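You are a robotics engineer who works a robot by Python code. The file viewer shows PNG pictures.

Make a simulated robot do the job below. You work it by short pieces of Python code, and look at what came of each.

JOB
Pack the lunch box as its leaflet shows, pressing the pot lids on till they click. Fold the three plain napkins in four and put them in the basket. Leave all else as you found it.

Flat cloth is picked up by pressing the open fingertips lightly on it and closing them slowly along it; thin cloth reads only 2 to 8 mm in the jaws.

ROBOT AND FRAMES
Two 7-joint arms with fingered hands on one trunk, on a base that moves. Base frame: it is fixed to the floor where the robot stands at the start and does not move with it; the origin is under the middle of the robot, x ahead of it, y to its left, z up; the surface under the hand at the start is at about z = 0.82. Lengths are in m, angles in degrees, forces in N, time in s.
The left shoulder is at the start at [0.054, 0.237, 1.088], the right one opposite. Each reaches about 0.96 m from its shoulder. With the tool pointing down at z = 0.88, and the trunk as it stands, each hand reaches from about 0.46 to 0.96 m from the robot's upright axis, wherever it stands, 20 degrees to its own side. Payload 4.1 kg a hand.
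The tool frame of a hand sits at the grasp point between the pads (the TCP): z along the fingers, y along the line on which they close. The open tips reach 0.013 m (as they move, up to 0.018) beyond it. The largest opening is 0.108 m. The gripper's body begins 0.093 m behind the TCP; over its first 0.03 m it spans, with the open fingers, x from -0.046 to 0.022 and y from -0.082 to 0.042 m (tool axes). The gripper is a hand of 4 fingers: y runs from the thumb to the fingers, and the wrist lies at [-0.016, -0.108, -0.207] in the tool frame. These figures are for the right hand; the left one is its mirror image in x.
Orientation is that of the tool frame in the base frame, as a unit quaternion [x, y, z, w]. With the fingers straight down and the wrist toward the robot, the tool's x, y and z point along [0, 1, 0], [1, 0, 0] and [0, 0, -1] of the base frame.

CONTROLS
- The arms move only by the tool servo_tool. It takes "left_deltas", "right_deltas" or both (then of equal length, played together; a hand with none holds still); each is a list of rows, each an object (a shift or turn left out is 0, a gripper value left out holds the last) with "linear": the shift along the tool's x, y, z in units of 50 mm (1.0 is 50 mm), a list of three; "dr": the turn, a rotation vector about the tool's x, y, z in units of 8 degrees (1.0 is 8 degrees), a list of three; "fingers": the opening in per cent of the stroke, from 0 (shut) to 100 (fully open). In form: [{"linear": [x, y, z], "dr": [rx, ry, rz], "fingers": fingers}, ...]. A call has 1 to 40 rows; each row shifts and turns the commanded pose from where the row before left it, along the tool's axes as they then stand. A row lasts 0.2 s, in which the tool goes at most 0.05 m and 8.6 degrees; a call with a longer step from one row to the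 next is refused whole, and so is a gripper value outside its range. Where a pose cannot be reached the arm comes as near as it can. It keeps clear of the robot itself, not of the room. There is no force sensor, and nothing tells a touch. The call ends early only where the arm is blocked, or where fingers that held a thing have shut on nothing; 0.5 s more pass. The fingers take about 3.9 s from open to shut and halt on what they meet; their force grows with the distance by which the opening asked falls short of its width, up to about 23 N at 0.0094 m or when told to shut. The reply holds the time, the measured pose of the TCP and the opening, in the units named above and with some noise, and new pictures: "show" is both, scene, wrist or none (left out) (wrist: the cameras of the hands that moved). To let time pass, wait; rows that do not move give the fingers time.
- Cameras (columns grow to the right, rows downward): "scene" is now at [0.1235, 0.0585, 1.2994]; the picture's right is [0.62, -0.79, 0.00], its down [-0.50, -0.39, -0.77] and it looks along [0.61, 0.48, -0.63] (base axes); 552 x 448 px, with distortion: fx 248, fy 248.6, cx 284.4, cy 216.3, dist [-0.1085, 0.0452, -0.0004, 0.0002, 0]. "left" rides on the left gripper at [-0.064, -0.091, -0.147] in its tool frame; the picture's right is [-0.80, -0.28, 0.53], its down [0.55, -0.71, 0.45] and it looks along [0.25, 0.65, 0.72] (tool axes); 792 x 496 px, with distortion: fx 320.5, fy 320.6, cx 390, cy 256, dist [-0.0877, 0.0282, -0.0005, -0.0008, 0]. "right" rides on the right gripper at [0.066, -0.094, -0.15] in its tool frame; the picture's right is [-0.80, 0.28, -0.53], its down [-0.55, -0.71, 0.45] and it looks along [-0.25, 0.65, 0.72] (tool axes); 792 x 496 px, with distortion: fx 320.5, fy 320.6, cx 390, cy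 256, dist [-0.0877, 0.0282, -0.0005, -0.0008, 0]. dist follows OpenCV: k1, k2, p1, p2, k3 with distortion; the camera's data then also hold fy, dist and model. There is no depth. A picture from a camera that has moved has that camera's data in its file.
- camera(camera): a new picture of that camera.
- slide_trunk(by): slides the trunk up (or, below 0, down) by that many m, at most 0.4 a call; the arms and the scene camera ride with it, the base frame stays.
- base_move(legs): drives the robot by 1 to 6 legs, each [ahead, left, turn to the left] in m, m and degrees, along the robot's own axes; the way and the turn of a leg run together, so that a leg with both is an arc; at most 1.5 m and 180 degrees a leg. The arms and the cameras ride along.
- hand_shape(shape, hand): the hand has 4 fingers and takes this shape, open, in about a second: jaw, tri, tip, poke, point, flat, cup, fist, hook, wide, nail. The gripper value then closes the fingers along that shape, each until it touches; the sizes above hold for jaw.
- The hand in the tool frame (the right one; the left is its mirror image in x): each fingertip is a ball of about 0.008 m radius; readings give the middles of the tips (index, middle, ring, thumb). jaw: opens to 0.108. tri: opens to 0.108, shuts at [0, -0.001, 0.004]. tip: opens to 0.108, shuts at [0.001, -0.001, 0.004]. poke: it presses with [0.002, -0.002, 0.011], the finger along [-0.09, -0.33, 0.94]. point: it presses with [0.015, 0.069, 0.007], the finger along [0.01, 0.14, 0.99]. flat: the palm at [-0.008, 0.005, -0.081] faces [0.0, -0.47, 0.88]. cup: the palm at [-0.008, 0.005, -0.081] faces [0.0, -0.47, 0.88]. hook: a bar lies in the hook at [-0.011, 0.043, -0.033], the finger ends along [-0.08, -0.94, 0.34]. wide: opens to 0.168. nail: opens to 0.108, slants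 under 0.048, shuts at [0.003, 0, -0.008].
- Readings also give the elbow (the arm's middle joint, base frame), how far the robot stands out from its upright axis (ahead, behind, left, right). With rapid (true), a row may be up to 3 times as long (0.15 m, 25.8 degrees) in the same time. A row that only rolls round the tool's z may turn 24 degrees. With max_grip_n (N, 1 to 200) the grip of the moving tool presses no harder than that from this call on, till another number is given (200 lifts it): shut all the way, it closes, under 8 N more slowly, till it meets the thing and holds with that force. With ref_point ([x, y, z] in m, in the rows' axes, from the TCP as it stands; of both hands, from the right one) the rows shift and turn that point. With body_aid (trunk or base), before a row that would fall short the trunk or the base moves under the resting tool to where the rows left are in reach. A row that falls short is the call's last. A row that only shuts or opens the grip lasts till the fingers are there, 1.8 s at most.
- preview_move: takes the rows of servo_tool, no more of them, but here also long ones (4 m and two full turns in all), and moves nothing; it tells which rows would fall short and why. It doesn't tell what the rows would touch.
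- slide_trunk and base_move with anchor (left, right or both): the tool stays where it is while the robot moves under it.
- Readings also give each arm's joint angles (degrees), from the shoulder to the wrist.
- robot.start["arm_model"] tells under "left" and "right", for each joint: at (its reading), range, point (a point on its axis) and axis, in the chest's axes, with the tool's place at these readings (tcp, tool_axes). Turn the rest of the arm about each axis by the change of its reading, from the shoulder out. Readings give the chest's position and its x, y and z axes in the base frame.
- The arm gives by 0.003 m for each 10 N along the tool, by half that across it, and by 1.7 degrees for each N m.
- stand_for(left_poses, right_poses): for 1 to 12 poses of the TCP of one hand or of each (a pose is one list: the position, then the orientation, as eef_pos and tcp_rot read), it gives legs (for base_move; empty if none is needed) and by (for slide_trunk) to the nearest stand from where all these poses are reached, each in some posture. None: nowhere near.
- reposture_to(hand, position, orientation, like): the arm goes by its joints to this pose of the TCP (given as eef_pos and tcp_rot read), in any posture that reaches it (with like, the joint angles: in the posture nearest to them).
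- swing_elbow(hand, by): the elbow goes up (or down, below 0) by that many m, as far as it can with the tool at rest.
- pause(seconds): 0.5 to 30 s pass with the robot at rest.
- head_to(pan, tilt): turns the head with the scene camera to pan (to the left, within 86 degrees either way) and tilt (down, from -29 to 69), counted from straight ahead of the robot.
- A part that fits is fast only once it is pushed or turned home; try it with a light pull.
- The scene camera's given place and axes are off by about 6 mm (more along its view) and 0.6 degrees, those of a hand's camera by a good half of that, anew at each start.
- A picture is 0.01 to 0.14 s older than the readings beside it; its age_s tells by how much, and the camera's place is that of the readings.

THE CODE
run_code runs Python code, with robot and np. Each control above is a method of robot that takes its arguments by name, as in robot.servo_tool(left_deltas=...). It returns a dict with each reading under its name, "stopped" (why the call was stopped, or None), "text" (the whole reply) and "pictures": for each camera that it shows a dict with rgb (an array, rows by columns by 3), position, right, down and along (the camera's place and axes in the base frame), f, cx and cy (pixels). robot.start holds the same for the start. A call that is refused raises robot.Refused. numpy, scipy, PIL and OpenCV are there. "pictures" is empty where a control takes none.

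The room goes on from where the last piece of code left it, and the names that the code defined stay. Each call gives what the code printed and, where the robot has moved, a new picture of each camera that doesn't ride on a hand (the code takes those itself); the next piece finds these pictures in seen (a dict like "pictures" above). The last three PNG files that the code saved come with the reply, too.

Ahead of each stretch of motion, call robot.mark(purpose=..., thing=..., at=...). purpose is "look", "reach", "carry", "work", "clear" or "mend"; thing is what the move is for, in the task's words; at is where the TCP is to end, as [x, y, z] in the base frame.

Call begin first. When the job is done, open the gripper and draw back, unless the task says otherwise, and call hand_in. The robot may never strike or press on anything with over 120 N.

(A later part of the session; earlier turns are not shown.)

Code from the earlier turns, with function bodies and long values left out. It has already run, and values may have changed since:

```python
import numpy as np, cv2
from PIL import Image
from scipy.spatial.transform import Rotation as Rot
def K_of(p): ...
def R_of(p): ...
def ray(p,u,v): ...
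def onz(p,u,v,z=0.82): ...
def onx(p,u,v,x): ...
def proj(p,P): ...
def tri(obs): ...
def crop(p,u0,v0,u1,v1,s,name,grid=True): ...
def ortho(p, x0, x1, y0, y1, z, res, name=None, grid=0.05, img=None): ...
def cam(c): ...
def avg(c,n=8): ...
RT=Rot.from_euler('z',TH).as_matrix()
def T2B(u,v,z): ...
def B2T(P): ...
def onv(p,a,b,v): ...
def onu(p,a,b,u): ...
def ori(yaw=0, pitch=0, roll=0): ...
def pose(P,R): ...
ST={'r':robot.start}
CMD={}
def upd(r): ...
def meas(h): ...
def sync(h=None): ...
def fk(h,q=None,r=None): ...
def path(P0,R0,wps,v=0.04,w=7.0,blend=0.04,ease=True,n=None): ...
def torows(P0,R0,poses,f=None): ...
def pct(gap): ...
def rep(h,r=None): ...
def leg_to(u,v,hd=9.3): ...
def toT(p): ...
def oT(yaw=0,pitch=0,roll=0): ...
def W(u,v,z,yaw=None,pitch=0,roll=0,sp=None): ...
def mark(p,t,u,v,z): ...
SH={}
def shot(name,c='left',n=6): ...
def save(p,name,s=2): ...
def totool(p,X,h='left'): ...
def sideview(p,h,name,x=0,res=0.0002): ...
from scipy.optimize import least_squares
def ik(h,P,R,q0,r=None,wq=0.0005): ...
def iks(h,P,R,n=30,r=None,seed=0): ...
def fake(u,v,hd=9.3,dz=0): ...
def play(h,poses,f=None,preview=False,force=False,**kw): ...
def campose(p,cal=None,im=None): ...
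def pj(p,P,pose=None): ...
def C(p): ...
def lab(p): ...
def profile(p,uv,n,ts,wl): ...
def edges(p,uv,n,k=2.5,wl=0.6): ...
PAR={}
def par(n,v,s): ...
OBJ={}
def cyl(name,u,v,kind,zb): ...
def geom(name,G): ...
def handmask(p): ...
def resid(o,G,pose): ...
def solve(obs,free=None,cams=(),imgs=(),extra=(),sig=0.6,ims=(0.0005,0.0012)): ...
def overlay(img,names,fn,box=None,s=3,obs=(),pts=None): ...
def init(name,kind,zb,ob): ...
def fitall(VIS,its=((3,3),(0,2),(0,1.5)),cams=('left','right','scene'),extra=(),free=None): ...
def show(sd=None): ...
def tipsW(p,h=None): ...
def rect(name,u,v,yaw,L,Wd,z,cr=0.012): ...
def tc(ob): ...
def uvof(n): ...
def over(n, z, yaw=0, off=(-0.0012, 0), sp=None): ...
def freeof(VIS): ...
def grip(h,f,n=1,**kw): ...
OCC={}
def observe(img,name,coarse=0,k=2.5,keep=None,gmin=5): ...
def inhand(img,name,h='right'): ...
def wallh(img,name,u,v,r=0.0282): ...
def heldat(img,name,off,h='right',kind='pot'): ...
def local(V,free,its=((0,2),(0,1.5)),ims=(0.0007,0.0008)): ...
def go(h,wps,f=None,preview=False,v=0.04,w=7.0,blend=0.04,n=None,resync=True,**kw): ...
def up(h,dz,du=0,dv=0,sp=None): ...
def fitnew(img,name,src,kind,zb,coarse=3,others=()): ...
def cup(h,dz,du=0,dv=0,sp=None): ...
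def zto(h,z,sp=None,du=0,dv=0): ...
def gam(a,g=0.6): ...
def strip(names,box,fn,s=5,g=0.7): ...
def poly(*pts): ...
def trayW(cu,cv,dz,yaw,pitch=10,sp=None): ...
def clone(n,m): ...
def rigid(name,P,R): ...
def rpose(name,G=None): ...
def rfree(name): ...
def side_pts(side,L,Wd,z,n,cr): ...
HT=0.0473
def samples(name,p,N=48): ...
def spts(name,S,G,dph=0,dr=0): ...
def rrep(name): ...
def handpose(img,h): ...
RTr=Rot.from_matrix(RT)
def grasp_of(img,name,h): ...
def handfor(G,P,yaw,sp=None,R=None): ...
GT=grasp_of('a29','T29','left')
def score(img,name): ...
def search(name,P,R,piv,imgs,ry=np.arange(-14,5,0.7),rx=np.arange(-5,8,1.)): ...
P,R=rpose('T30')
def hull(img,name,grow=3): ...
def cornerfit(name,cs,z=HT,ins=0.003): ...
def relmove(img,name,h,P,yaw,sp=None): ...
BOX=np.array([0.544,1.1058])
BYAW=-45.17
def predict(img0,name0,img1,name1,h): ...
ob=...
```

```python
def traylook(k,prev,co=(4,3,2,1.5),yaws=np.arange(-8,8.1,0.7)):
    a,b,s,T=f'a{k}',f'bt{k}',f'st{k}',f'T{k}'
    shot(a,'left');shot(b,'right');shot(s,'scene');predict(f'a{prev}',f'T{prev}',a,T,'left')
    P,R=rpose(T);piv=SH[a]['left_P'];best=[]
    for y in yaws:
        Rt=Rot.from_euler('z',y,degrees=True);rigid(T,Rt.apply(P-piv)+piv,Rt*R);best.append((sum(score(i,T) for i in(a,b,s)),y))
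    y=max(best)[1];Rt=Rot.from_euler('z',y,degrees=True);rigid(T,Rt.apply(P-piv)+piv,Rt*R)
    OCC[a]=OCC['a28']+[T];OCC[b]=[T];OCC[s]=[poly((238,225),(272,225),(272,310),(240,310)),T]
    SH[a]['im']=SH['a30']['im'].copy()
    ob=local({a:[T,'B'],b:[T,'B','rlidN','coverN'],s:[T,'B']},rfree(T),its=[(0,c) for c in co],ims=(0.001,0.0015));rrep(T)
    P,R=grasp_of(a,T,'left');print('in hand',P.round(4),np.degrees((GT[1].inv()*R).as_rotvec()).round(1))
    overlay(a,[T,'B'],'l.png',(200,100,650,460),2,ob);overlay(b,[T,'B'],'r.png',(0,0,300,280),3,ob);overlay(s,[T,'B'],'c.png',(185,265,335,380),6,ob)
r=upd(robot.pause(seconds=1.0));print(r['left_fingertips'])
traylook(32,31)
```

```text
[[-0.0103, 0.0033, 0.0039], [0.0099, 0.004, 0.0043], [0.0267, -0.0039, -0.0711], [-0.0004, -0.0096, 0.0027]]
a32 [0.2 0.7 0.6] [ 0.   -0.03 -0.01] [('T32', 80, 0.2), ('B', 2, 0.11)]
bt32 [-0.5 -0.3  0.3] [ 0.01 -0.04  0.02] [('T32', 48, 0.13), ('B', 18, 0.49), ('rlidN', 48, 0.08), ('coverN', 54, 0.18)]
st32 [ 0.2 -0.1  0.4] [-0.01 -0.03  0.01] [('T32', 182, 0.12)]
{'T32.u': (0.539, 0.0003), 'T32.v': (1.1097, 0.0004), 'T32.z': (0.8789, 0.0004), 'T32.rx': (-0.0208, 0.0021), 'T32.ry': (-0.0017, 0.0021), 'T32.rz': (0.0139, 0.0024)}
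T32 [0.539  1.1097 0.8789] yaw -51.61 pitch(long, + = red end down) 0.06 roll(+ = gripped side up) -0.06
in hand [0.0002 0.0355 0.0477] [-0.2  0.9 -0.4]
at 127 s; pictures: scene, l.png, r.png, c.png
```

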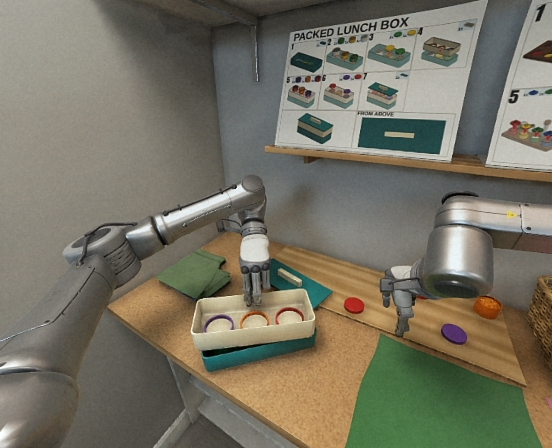

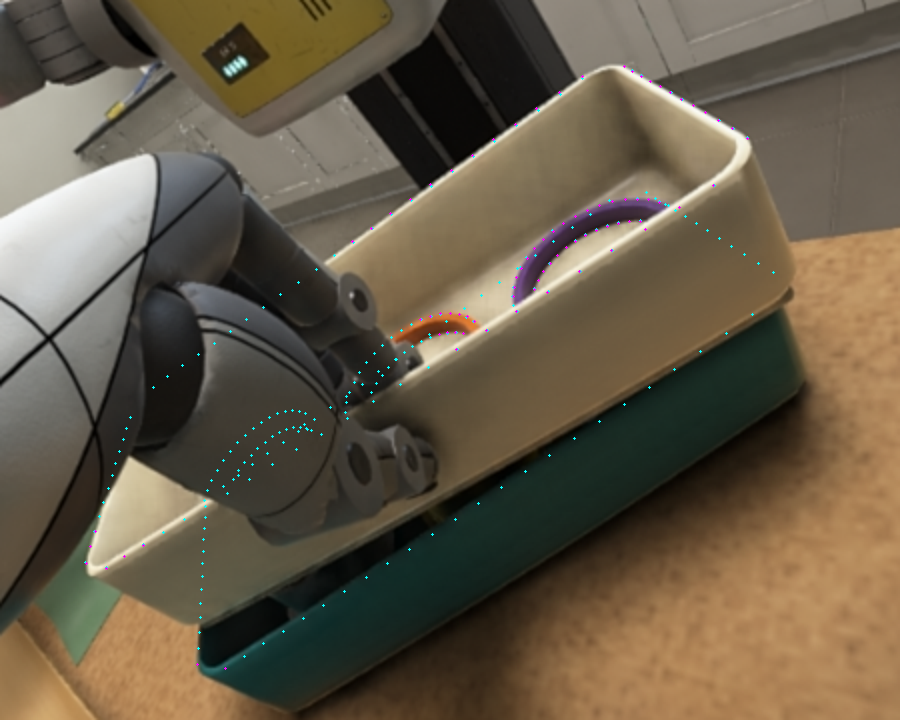

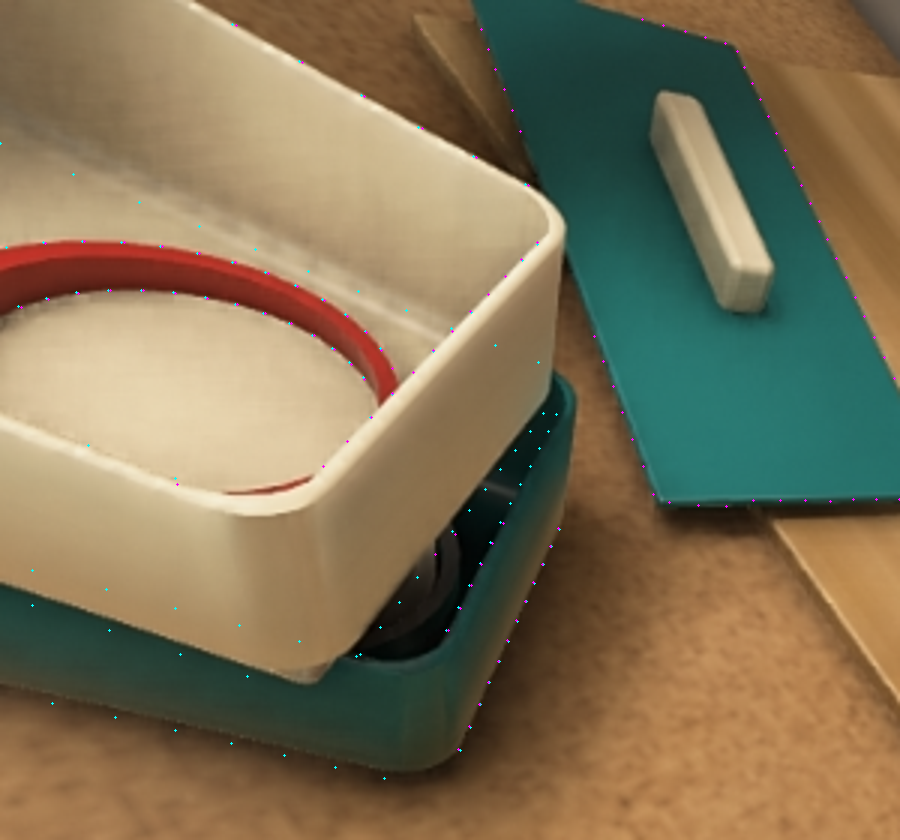

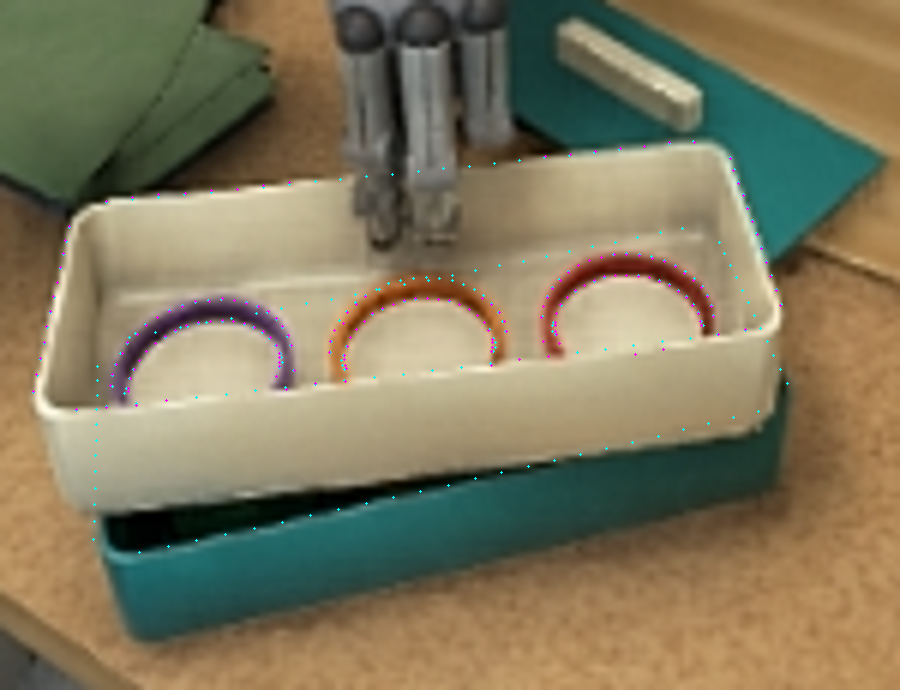

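```python
go('left',[relmove('a32','T32','left',[*BOX,0.877],BYAW)],v=0.004,w=1.3)
print(ST['r']['left_fingertips'])
traylook(33,32)
```

```text
left t 128.2 T [0.5768 1.1397 0.9116] err mm [-0.3  0.1 -0.1] rot err [ 0.1  0.2 -0.2] gap 0.0 q [66.8, 59.5, -50.0, 87.9, 140.3, -108.5, -88.9] elbow [0.38 1.35 1.07] stopped None
[[-0.0103, 0.0033, 0.0039], [0.01, 0.0029, 0.0045], [0.0267, -0.0039, -0.0711], [-0.0004, -0.0096, 0.0027]]
a33 [0.6 1.1 0.1] [ 0.02 -0.03  0.  ] [('T33', 80, 0.16)]
bt33 [-0.  -0.4  0. ] [ 0.04 -0.01  0.02] [('T33', 66, 0.17), ('B', 16, 0.25), ('rlidN', 48, 0.06), ('coverN', 48, 0.18)]
st33 [ 0.4 -0.   0.1] [-0.01 -0.03  0.  ] [('T33', 178, 0.1)]
{'T33.u': (0.5451, 0.0003), 'T33.v': (1.1054, 0.0005), 'T33.z': (0.8769, 0.0005), 'T33.rx': (-0.0121, 0.0023), 'T33.ry': (0.0079, 0.002), 'T33.rz': (0.0009, 0.0024)}
T33 [0.5451 1.1054 0.8769] yaw -43.53 pitch(long, + = red end down) 0.11 roll(+ = gripped side up) -0.86
in hand [0.0019 0.0356 0.0472] [-1.   0.8  1.4]
at 128 s; pictures: scene, l.png, r.png, c.png
```

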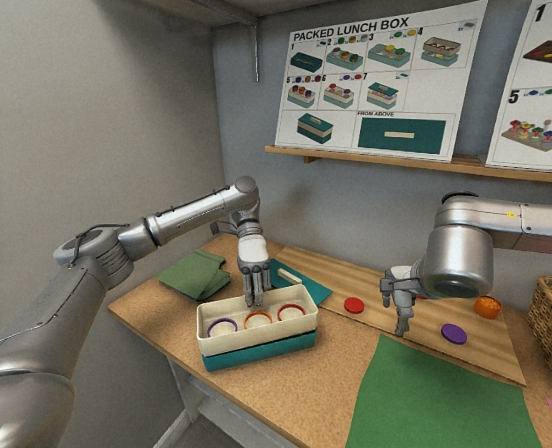

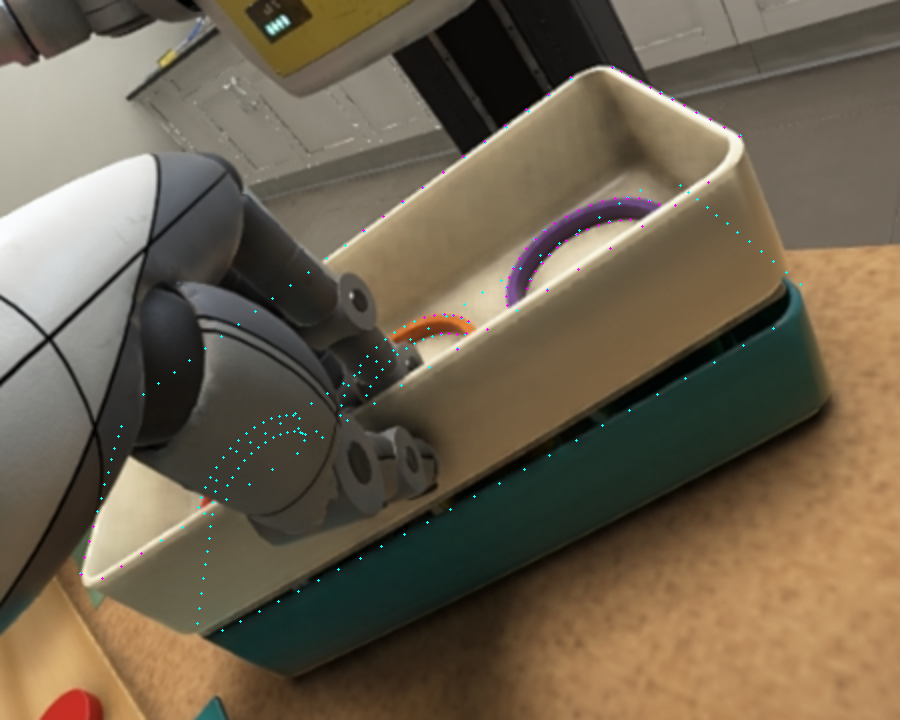

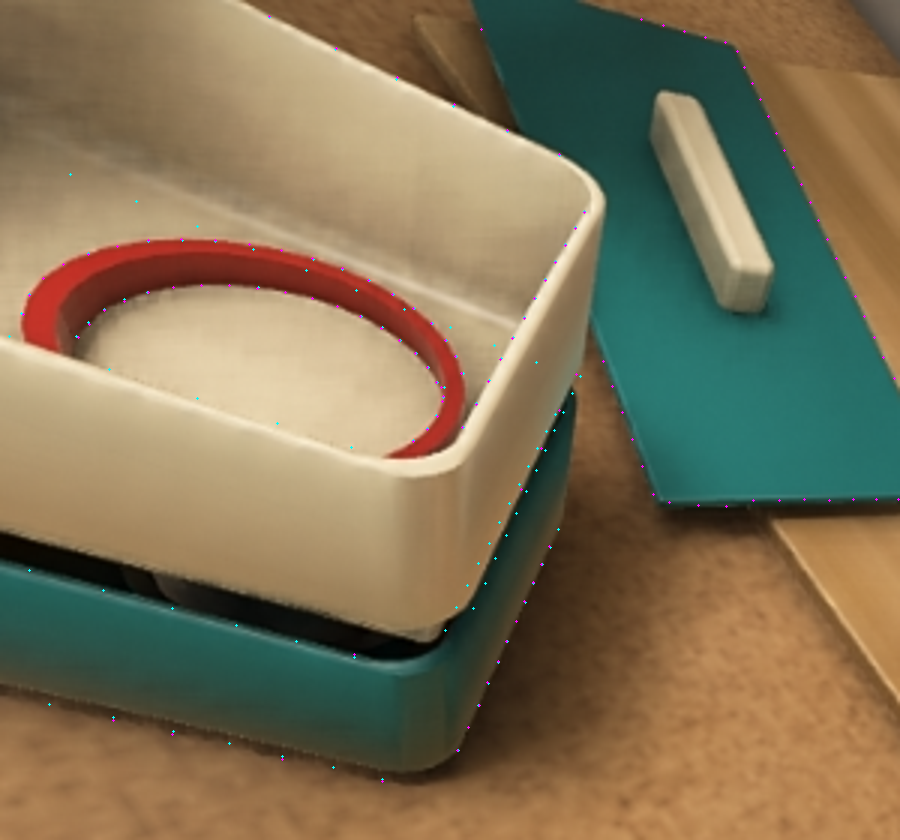

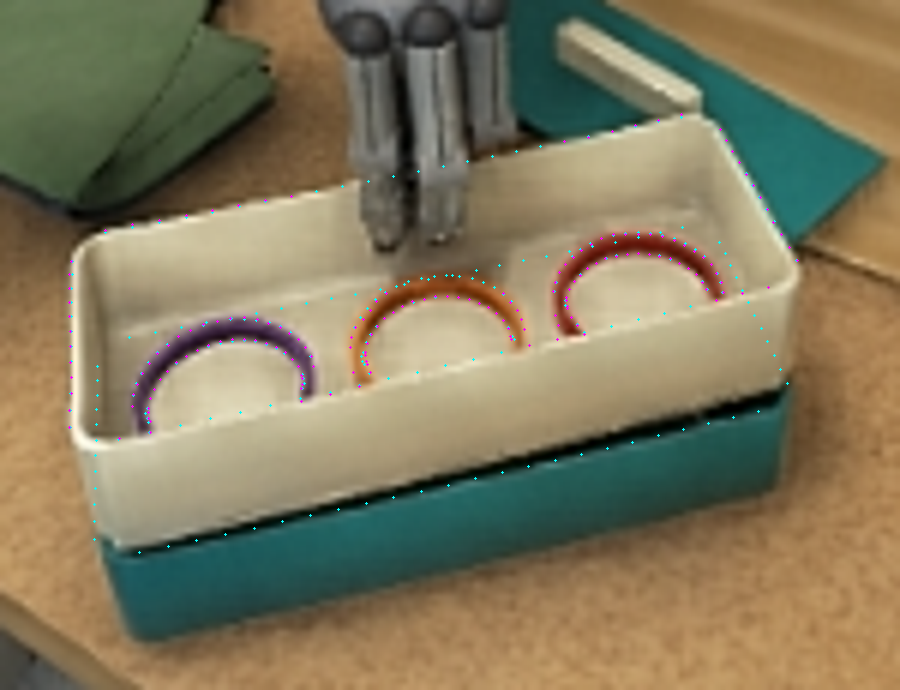

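```python
r=upd(robot.pause(seconds=0.8));print(r['left_fingertips'])
traylook(34,33,yaws=np.arange(-3,3.1,0.5))
```

```text
[[-0.0103, 0.0033, 0.0039], [0.01, 0.0029, 0.0045], [0.0267, -0.0039, -0.0711], [-0.0004, -0.0096, 0.0027]]
a34 [0.5 0.9 0.2] [ 0.03 -0.05  0.01] [('T34', 82, 0.15)]
bt34 [ 0.  -0.3  0. ] [0.03 0.01 0.  ] [('T34', 69, 0.16), ('B', 17, 0.17), ('rlidN', 48, 0.06), ('coverN', 48, 0.18)]
st34 [0.4 0.  0.2] [-0.01 -0.03 -0.  ] [('T34', 183, 0.1)]
{'T34.u': (0.545, 0.0003), 'T34.v': (1.1055, 0.0005), 'T34.z': (0.8769, 0.0005), 'T34.rx': (0.0025, 0.0022), 'T34.ry': (-0.0009, 0.0019), 'T34.rz': (-0.0031, 0.0024)}
T34 [0.545  1.1055 0.8769] yaw -43.74 pitch(long, + = red end down) 0.17 roll(+ = gripped side up) -0.74
in hand [0.0017 0.0355 0.0472] [-0.9  0.8  1.2]
at 129 s; pictures: scene, l.png, r.png, c.png
```

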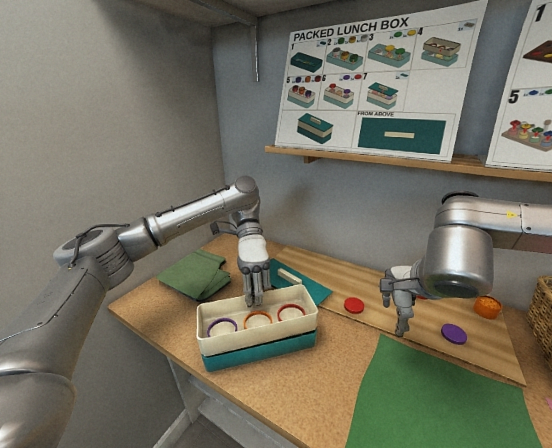

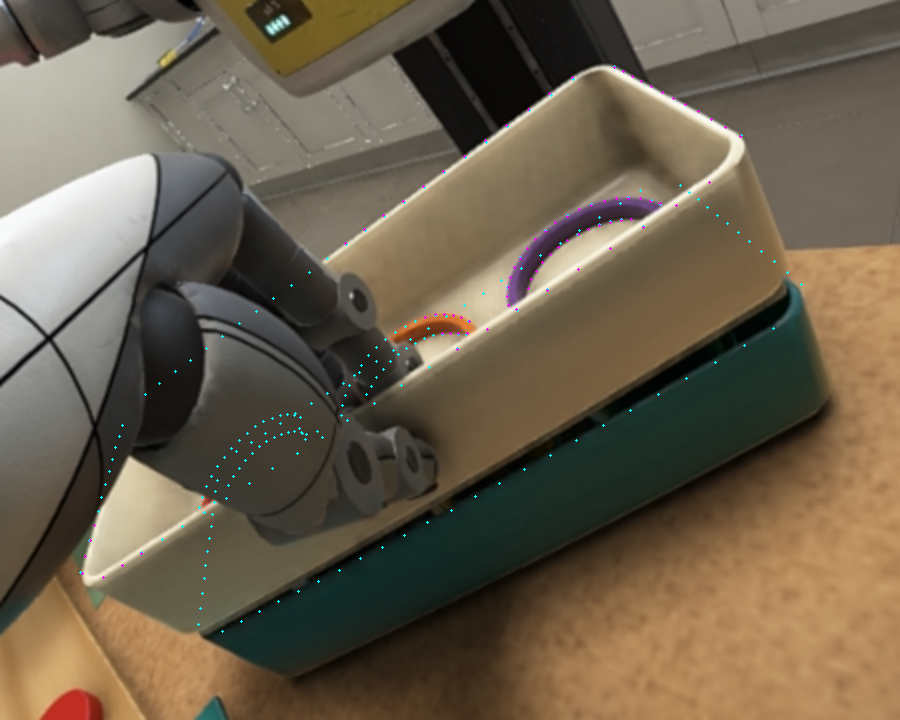

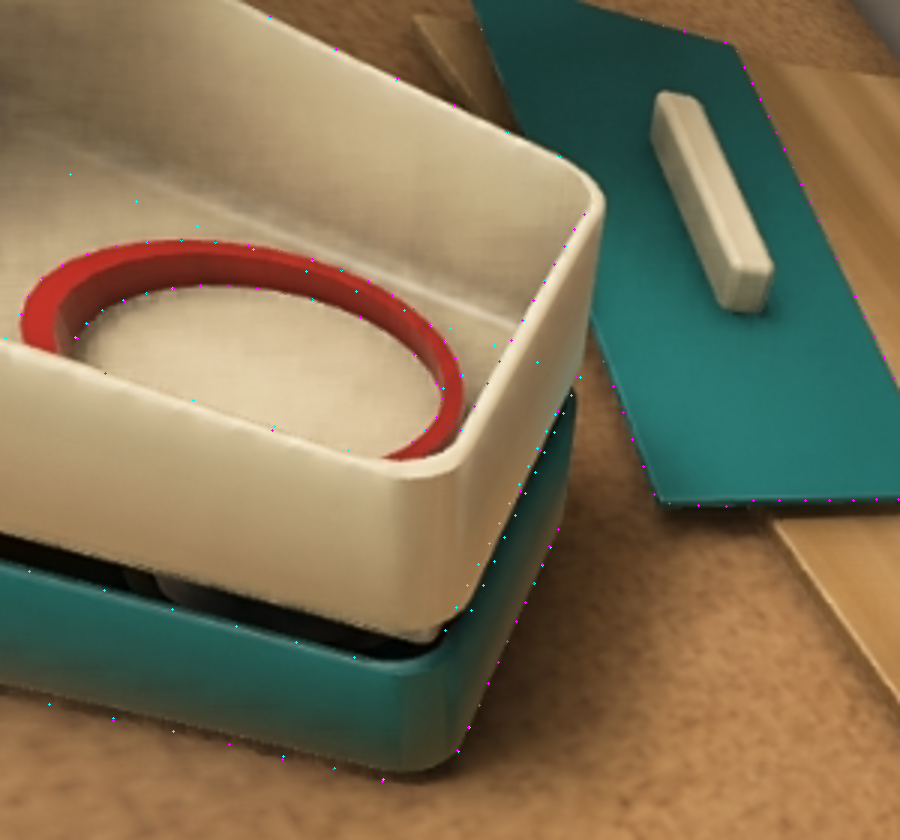

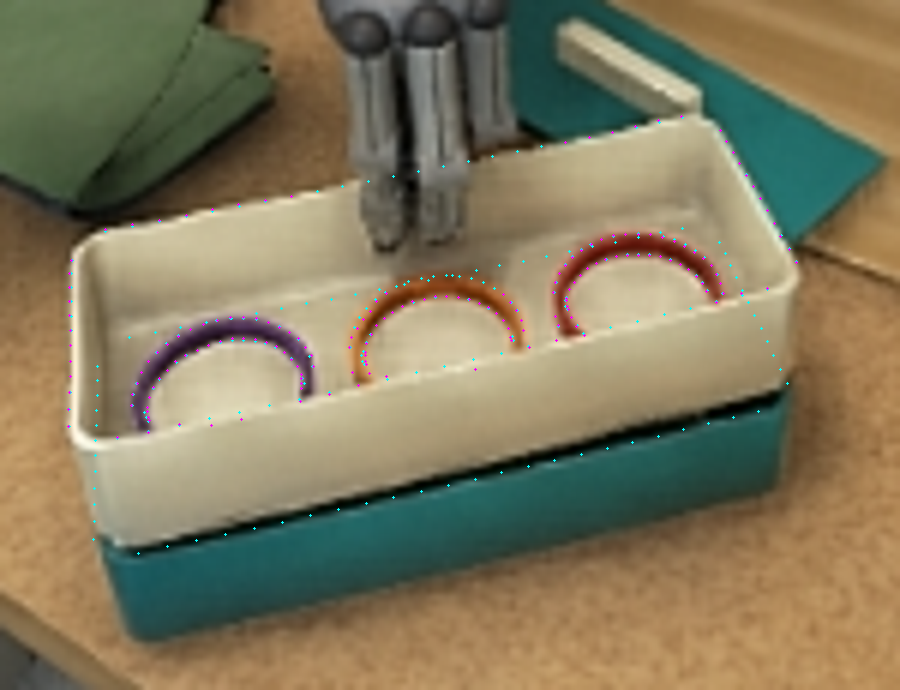

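```python
go('left',[relmove('a34','T34','left',[*BOX,0.8755],BYAW),relmove('a34','T34','left',[*BOX,0.869],BYAW)],v=0.002,w=0.4,blend=0)
print(ST['r']['left_fingertips'])
traylook(35,34,yaws=np.arange(-3,3.1,0.5))
```

```text
left t 131.3 T [0.5766 1.1382 0.9045] err mm [ 0.3 -0.7  0.2] rot err [-0.1  0.1  0.2] gap 0.0 q [66.4, 58.9, -50.1, 88.3, 139.2, -108.7, -89.8] elbow [0.38 1.35 1.07] stopped None
[[-0.0076, 0.0041, 0.0041], [0.0074, 0.0036, 0.0044], [0.0267, -0.0039, -0.0711], [-0.0004, -0.0096, 0.0027]]
a35 [0.7 0.9 0.2] [ 0.03 -0.05  0.01] [('T35', 81, 0.15)]
bt35 [-0.1 -0.3  0.1] [ 0.03 -0.    0.02] [('T35', 72, 0.15), ('B', 16, 0.19), ('rlidN', 48, 0.07), ('coverN', 50, 0.18)]
st35 [0.3 0.  0.2] [-0.01 -0.03  0.  ] [('T35', 189, 0.12)]
{'T35.u': (0.5446, 0.0003), 'T35.v': (1.1039, 0.0005), 'T35.z': (0.8698, 0.0005), 'T35.rx': (-0.0059, 0.0022), 'T35.ry': (0.002, 0.0018), 'T35.rz': (0.0006, 0.0024)}
T35 [0.5446 1.1039 0.8698] yaw -43.97 pitch(long, + = red end down) -0.11 roll(+ = gripped side up) -0.47
in hand [0.0025 0.0363 0.047 ] [-1.2  0.7  2.3]
at 131 s; pictures: scene, l.png, r.png, c.png
```

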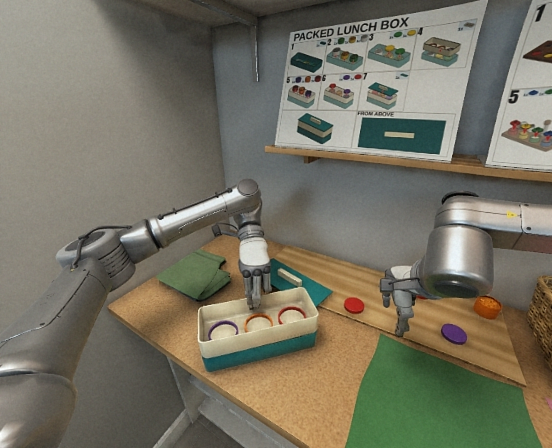

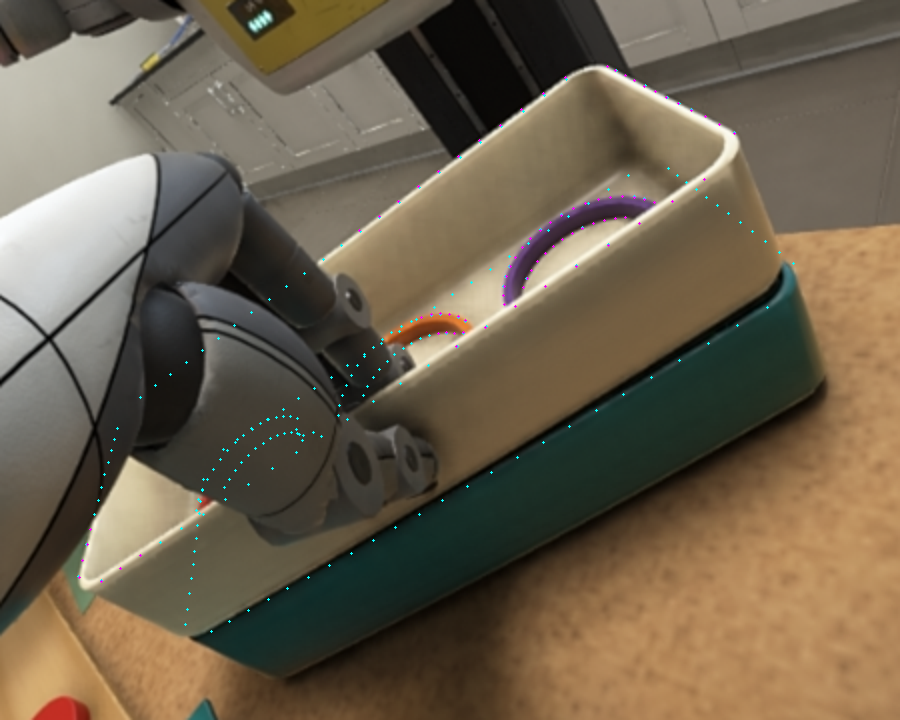

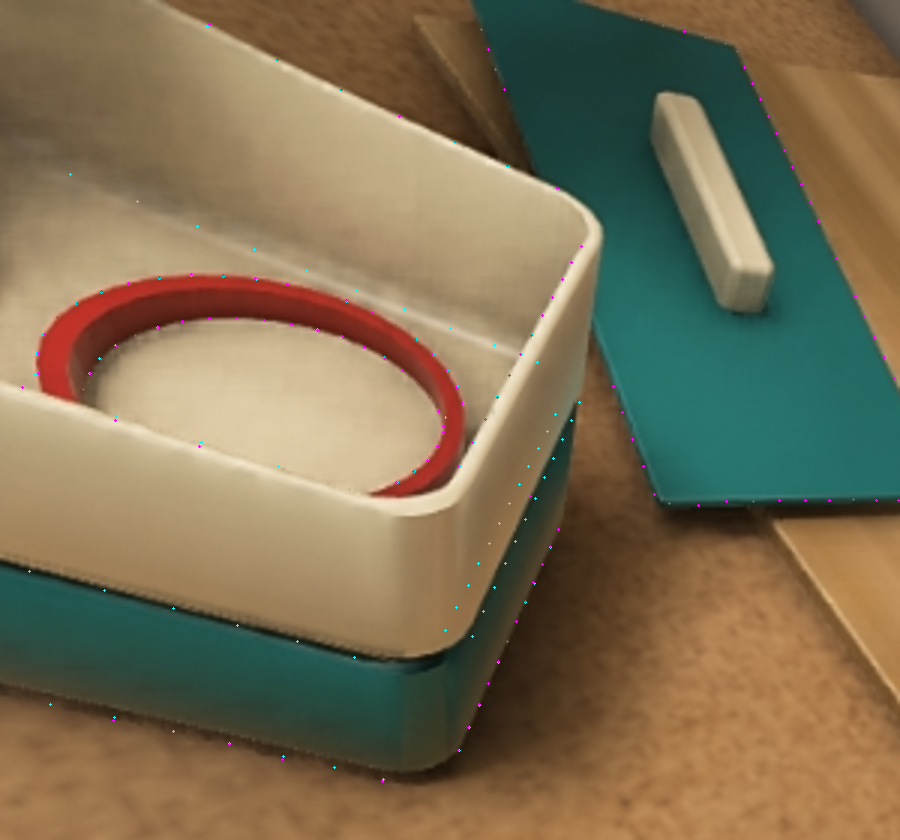

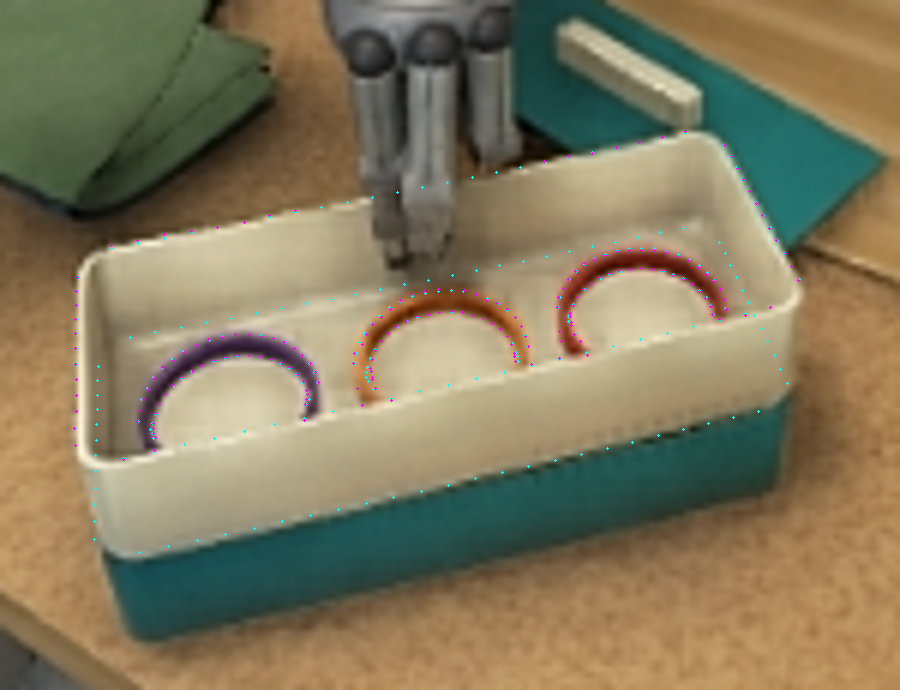

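```python
go('left',[relmove('a35','T35','left',[0.544,1.1055,0.8660],-44.9)],v=0.0012,w=0.3,blend=0)
print(ST['r']['left_fingertips'])
traylook(36,35,yaws=np.arange(-2,2.1,0.5))
```

```text
left t 132.8 T [0.5765 1.1386 0.904 ] err mm [ 0.  -0.4  2.9] rot err [ 0.2 -0.4  0.1] gap 0.0 q [66.4, 58.7, -50.1, 88.5, 138.5, -109.1, -90.3] elbow [0.38 1.35 1.07] stopped None
[[-0.0111, 0.0029, 0.0033], [0.0095, 0.0024, 0.0037], [0.0267, -0.0039, -0.0711], [-0.0004, -0.0096, 0.0027]]
a36 [0.5 0.6 0.4] [ 0.02 -0.07 -0.01] [('T36', 85, 0.13)]
bt36 [ 0.1 -0.4  0.3] [ 0.04 -0.    0.02] [('T36', 69, 0.18), ('B', 16, 0.21), ('rlidN', 47, 0.06), ('coverN', 51, 0.21)]
st36 [ 0.4 -0.1  0.3] [-0.01 -0.03 -0.01] [('T36', 189, 0.11)]
{'T36.u': (0.5441, 0.0003), 'T36.v': (1.1049, 0.0005), 'T36.z': (0.8703, 0.0005), 'T36.rx': (-0.0144, 0.0022), 'T36.ry': (0.0166, 0.0018), 'T36.rz': (0.0072, 0.0023)}
T36 [0.5441 1.1049 0.8703] yaw -44.35 pitch(long, + = red end down) -0.12 roll(+ = gripped side up) -0.88
in hand [0.0023 0.0367 0.0455] [-2.5  0.8  2.7]
at 133 s; pictures: scene, l.png, r.png, c.png
```

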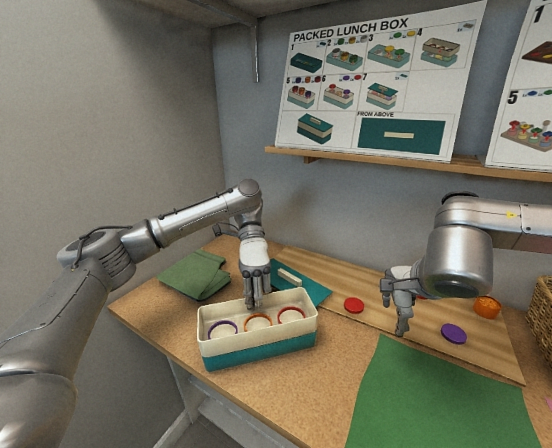

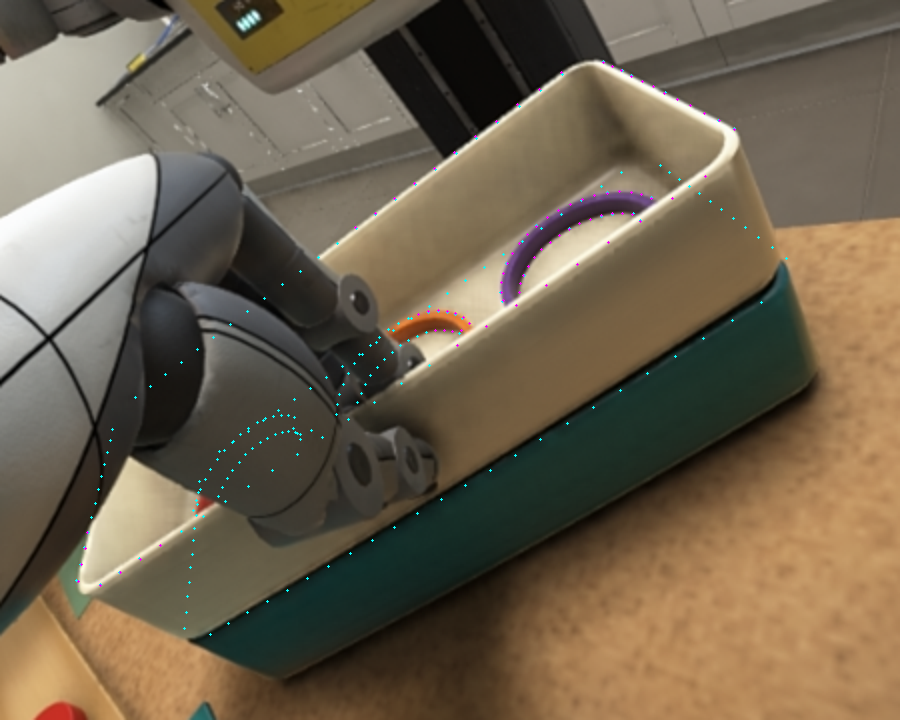

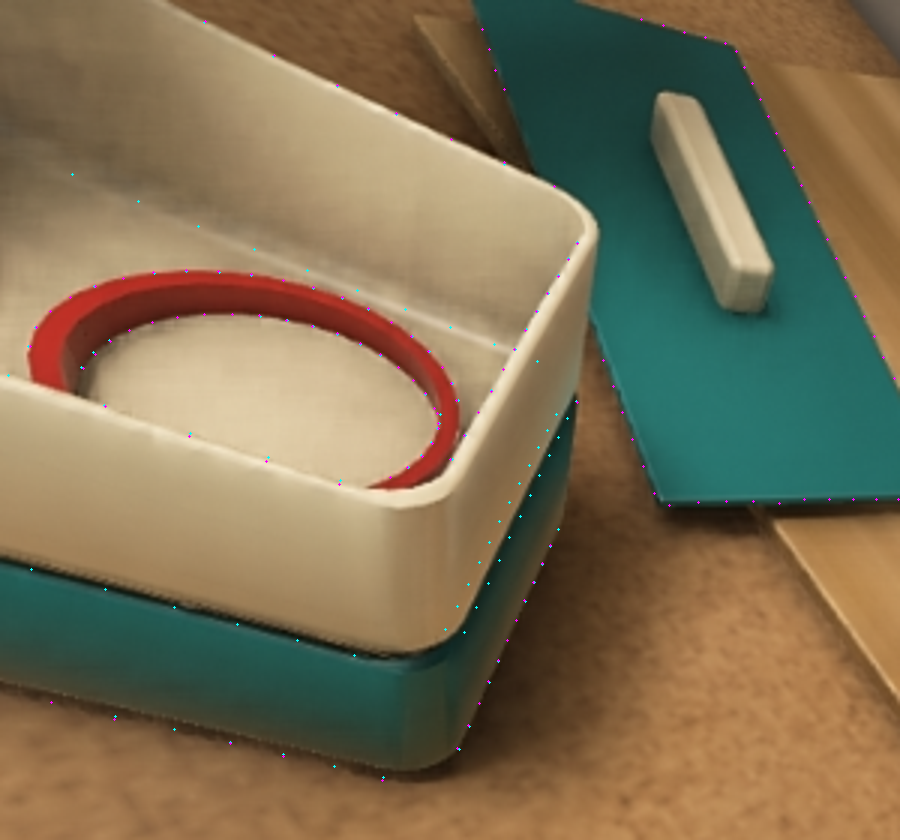

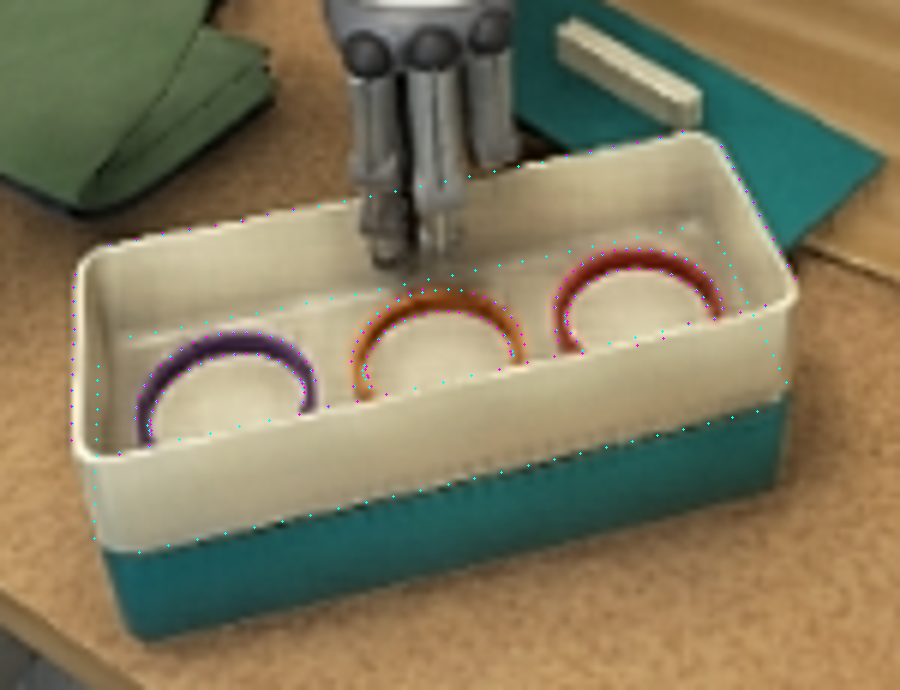

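```python
def edgeov(img,T,box,s,fn,zs=(0,-0.003,-0.006),sides=(0,1,2,3),L=0.125,Wd=0.05):
    P,R=rpose(T);pts=np.concatenate([P+R.apply(side_pts(sd_,L,Wd,z,30 if sd_%2==0 else 12,0.012)[:,:3]) for z in zs for sd_ in sides])
    p=SH[img];u0,v0,u1,v1=box;a=cv2.resize(gam(p['rgb'][v0:v1,u0:u1],0.7),None,fx=s,fy=s,interpolation=cv2.INTER_CUBIC)
    for q in pj(p,pts):
        if np.all(np.abs(q)<3000): cv2.circle(a,(int(round((q[0]-u0+.5)*s-.5)),int(round((q[1]-v0+.5)*s-.5))),1,(255,0,0),-1)
    Image.fromarray(a).save(fn)
edgeov('b42','T30',(80,130,210,230),10,'c.png',sides=(0,1))
edgeov('bt36','T36',(60,160,200,265),10,'d.png',zs=(0,-0.003),sides=(0,1))
edgeov('b41','T29',(310,85,440,155),10,'e.png',sides=(2,3))
```

```text
at 133 s; pictures: c.png, d.png, e.png
```

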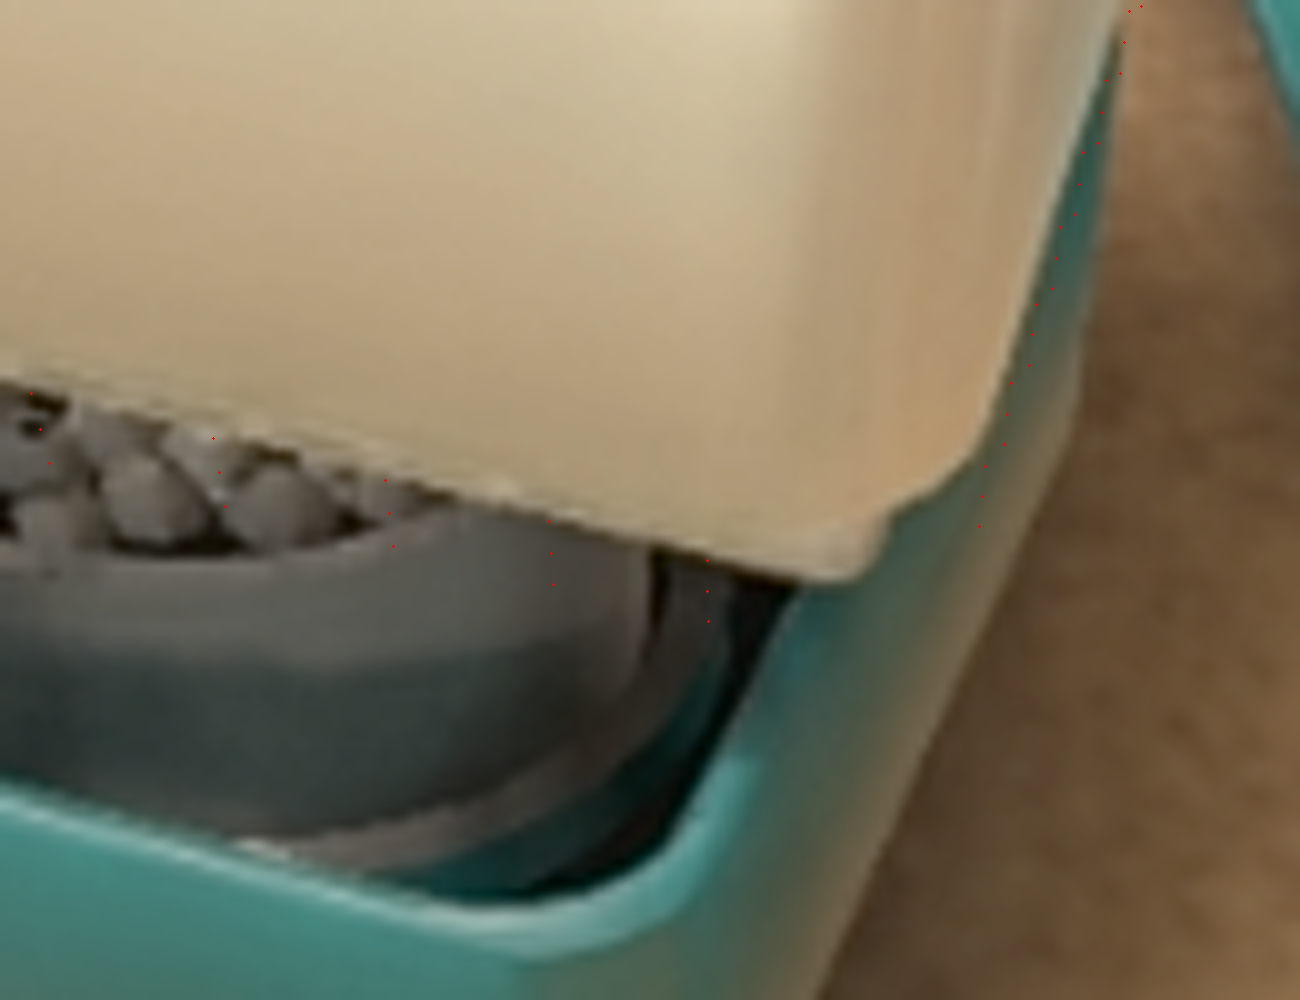

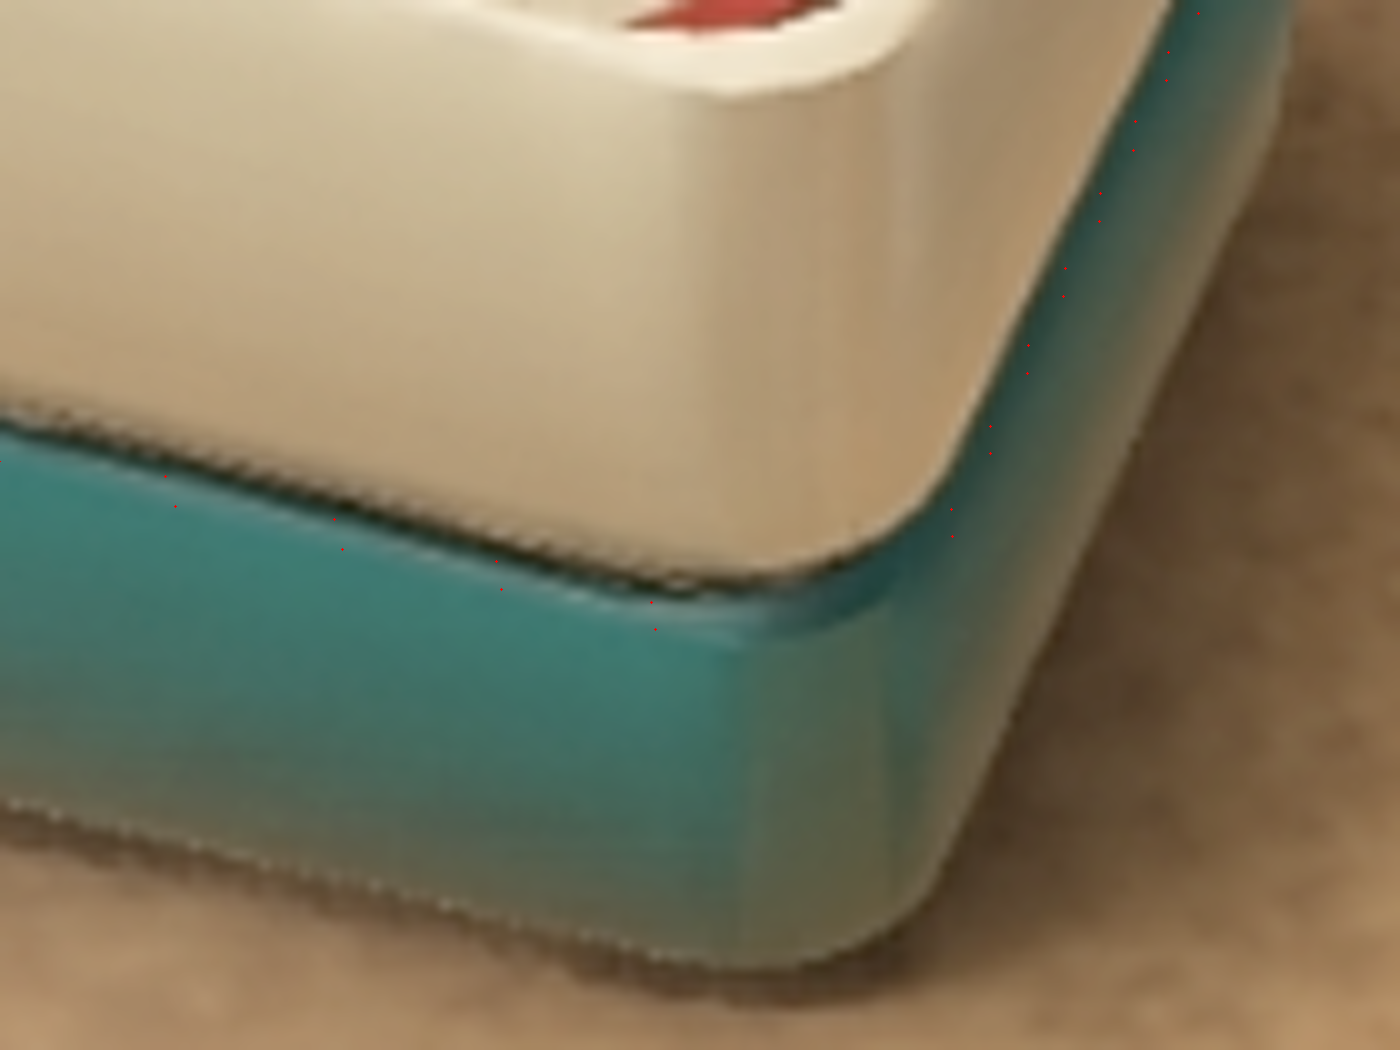

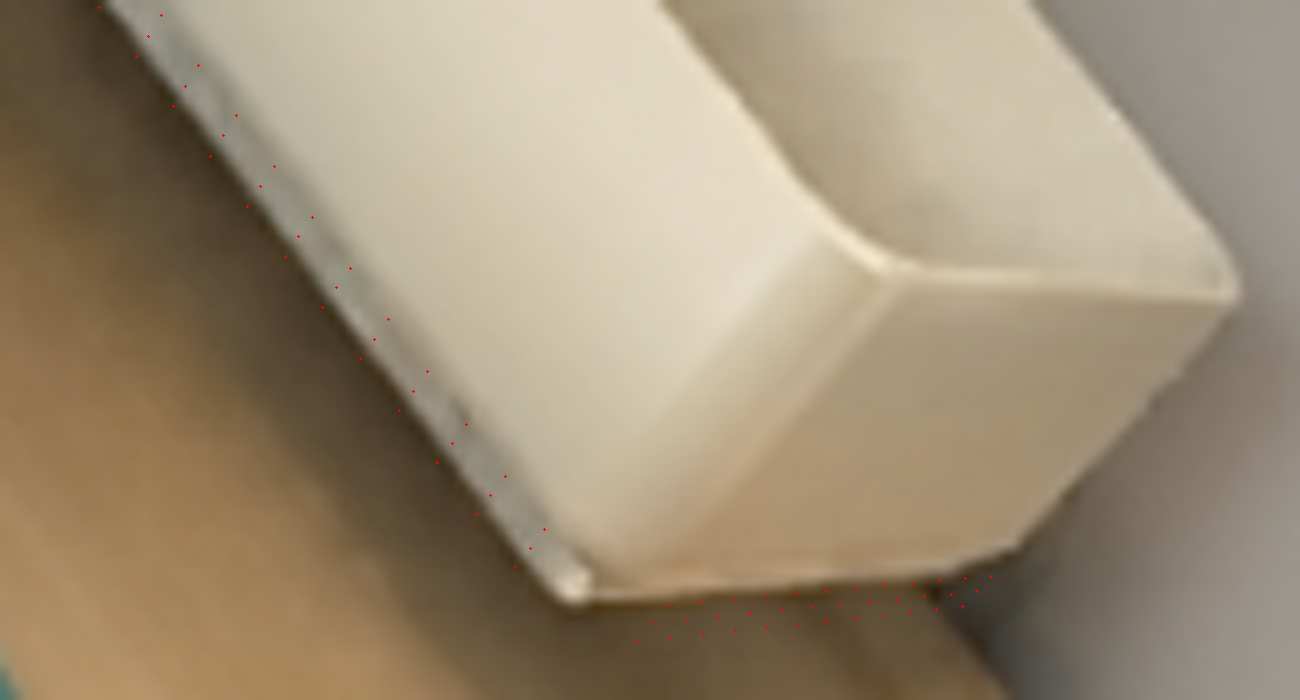

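```python
def hypo(h,w,src):
    p=dict(SH[src]);p.pop('im',None);p.pop('_R',None);Ph,Rh=handpose(src,h);P=B2T(w[0]);R=RTr.inv()*w[1];D=R*Rh.inv()
    p['position']=P+D.apply(p['position']-Ph)
    for k in('right','down','along'): p[k]=D.apply(p[k])
    return p
wait=W(0.64,1.315,1.03,-42)
print(pj(hypo('left',wait,'a26'),np.array([[0.489-0.02,1.161-0.02,0.91],[0.489-.03,1.161,0.91],[0.544,1.106,0.9],[0.599,1.05,0.9]])).round())
mark('clear','lunch box tray',0.64,1.315,1.03)
rows=torows(*CMD['left'],path(*CMD['left'],[cup('left',0.002)],v=0.002),f=pct(0.024))+[{'fingers':pct(0.024)}]
r=upd(robot.servo_tool(left_deltas=rows));rep('left');sync('left')
go('left',[up('left',0.055,sp=0.02),wait],v=0.04,w=7.5,blend=0.02)
p=shot('a37','left');shot('b44','right');shot('s13','scene')
rigid('TT',[0.544,1.1055,0.869],Rot.from_euler('z',-45,degrees=True))
OCC['a37']=['TT'];OCC['b44']=['TT'];OCC['s13']=['TT']
ob=local({'a37':['TT','coverN','rlidN'],'b44':['TT','B','rlidN','coverN'],'s13':['TT']},rfree('TT'),its=((0,4),(0,3),(0,2),(0,1.5)),ims=(0.001,0.0015));rrep('TT')
overlay('a37',['TT','B'],'l.png',(400,100,792,496),3,ob);edgeov('b44','TT',(60,160,200,265),8,'d.png',zs=(0,),sides=(0,1));overlay('s13',[],'c.png',(185,265,335,380),6)
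```

```text
[[770. 203.]
 [792. 230.]
 [645. 172.]
 [590. 128.]]
left t 133.7 T [0.5767 1.1391 0.9027] err mm [0.2 0.  1.6] rot err [-0.1 -0.3 -0. ] gap 0.0037 q [66.3, 58.7, -50.1, 88.5, 138.5, -109.2, -90.4] elbow [0.38 1.35 1.07] stopped None
left t 137.9 T [0.6398 1.3154 1.0307] err mm [-0.2  0.4  0.7] rot err [-0.   0.3  0.1] gap 0.0244 q [75.4, 88.3, -56.6, 96.9, 118.3, -68.4, -24.5] elbow [0.23 1.41 1.18] stopped None
a37 [-0.6  0.7  1.1] [-0.07 -0.01 -0.09] [('TT', 300, 0.23), ('coverN', 61, 0.13), ('rlidN', 48, 0.15)]
b44 [-0.1 -0.4 -0.1] [ 0.04 -0.04  0.04] [('TT', 69, 0.14), ('B', 15, 0.17), ('rlidN', 48, 0.11), ('coverN', 51, 0.18)]
s13 [ 0.4 -0.1  0. ] [-0.02 -0.03  0.  ] [('TT', 207, 0.13)]
{'TT.u': (0.544, 0.0002), 'TT.v': (1.1052, 0.0003), 'TT.z': (0.8697, 0.0003), 'TT.rx': (-0.002, 0.0021), 'TT.ry': (-0.001, 0.0019), 'TT.rz': (0.0103, 0.0015)}
TT [0.544  1.1052 0.8697] yaw -44.41 pitch(long, + = red end down) -0.12 roll(+ = gripped side up) -0.04
at 138 s; pictures: scene, l.png, d.png, c.png
```

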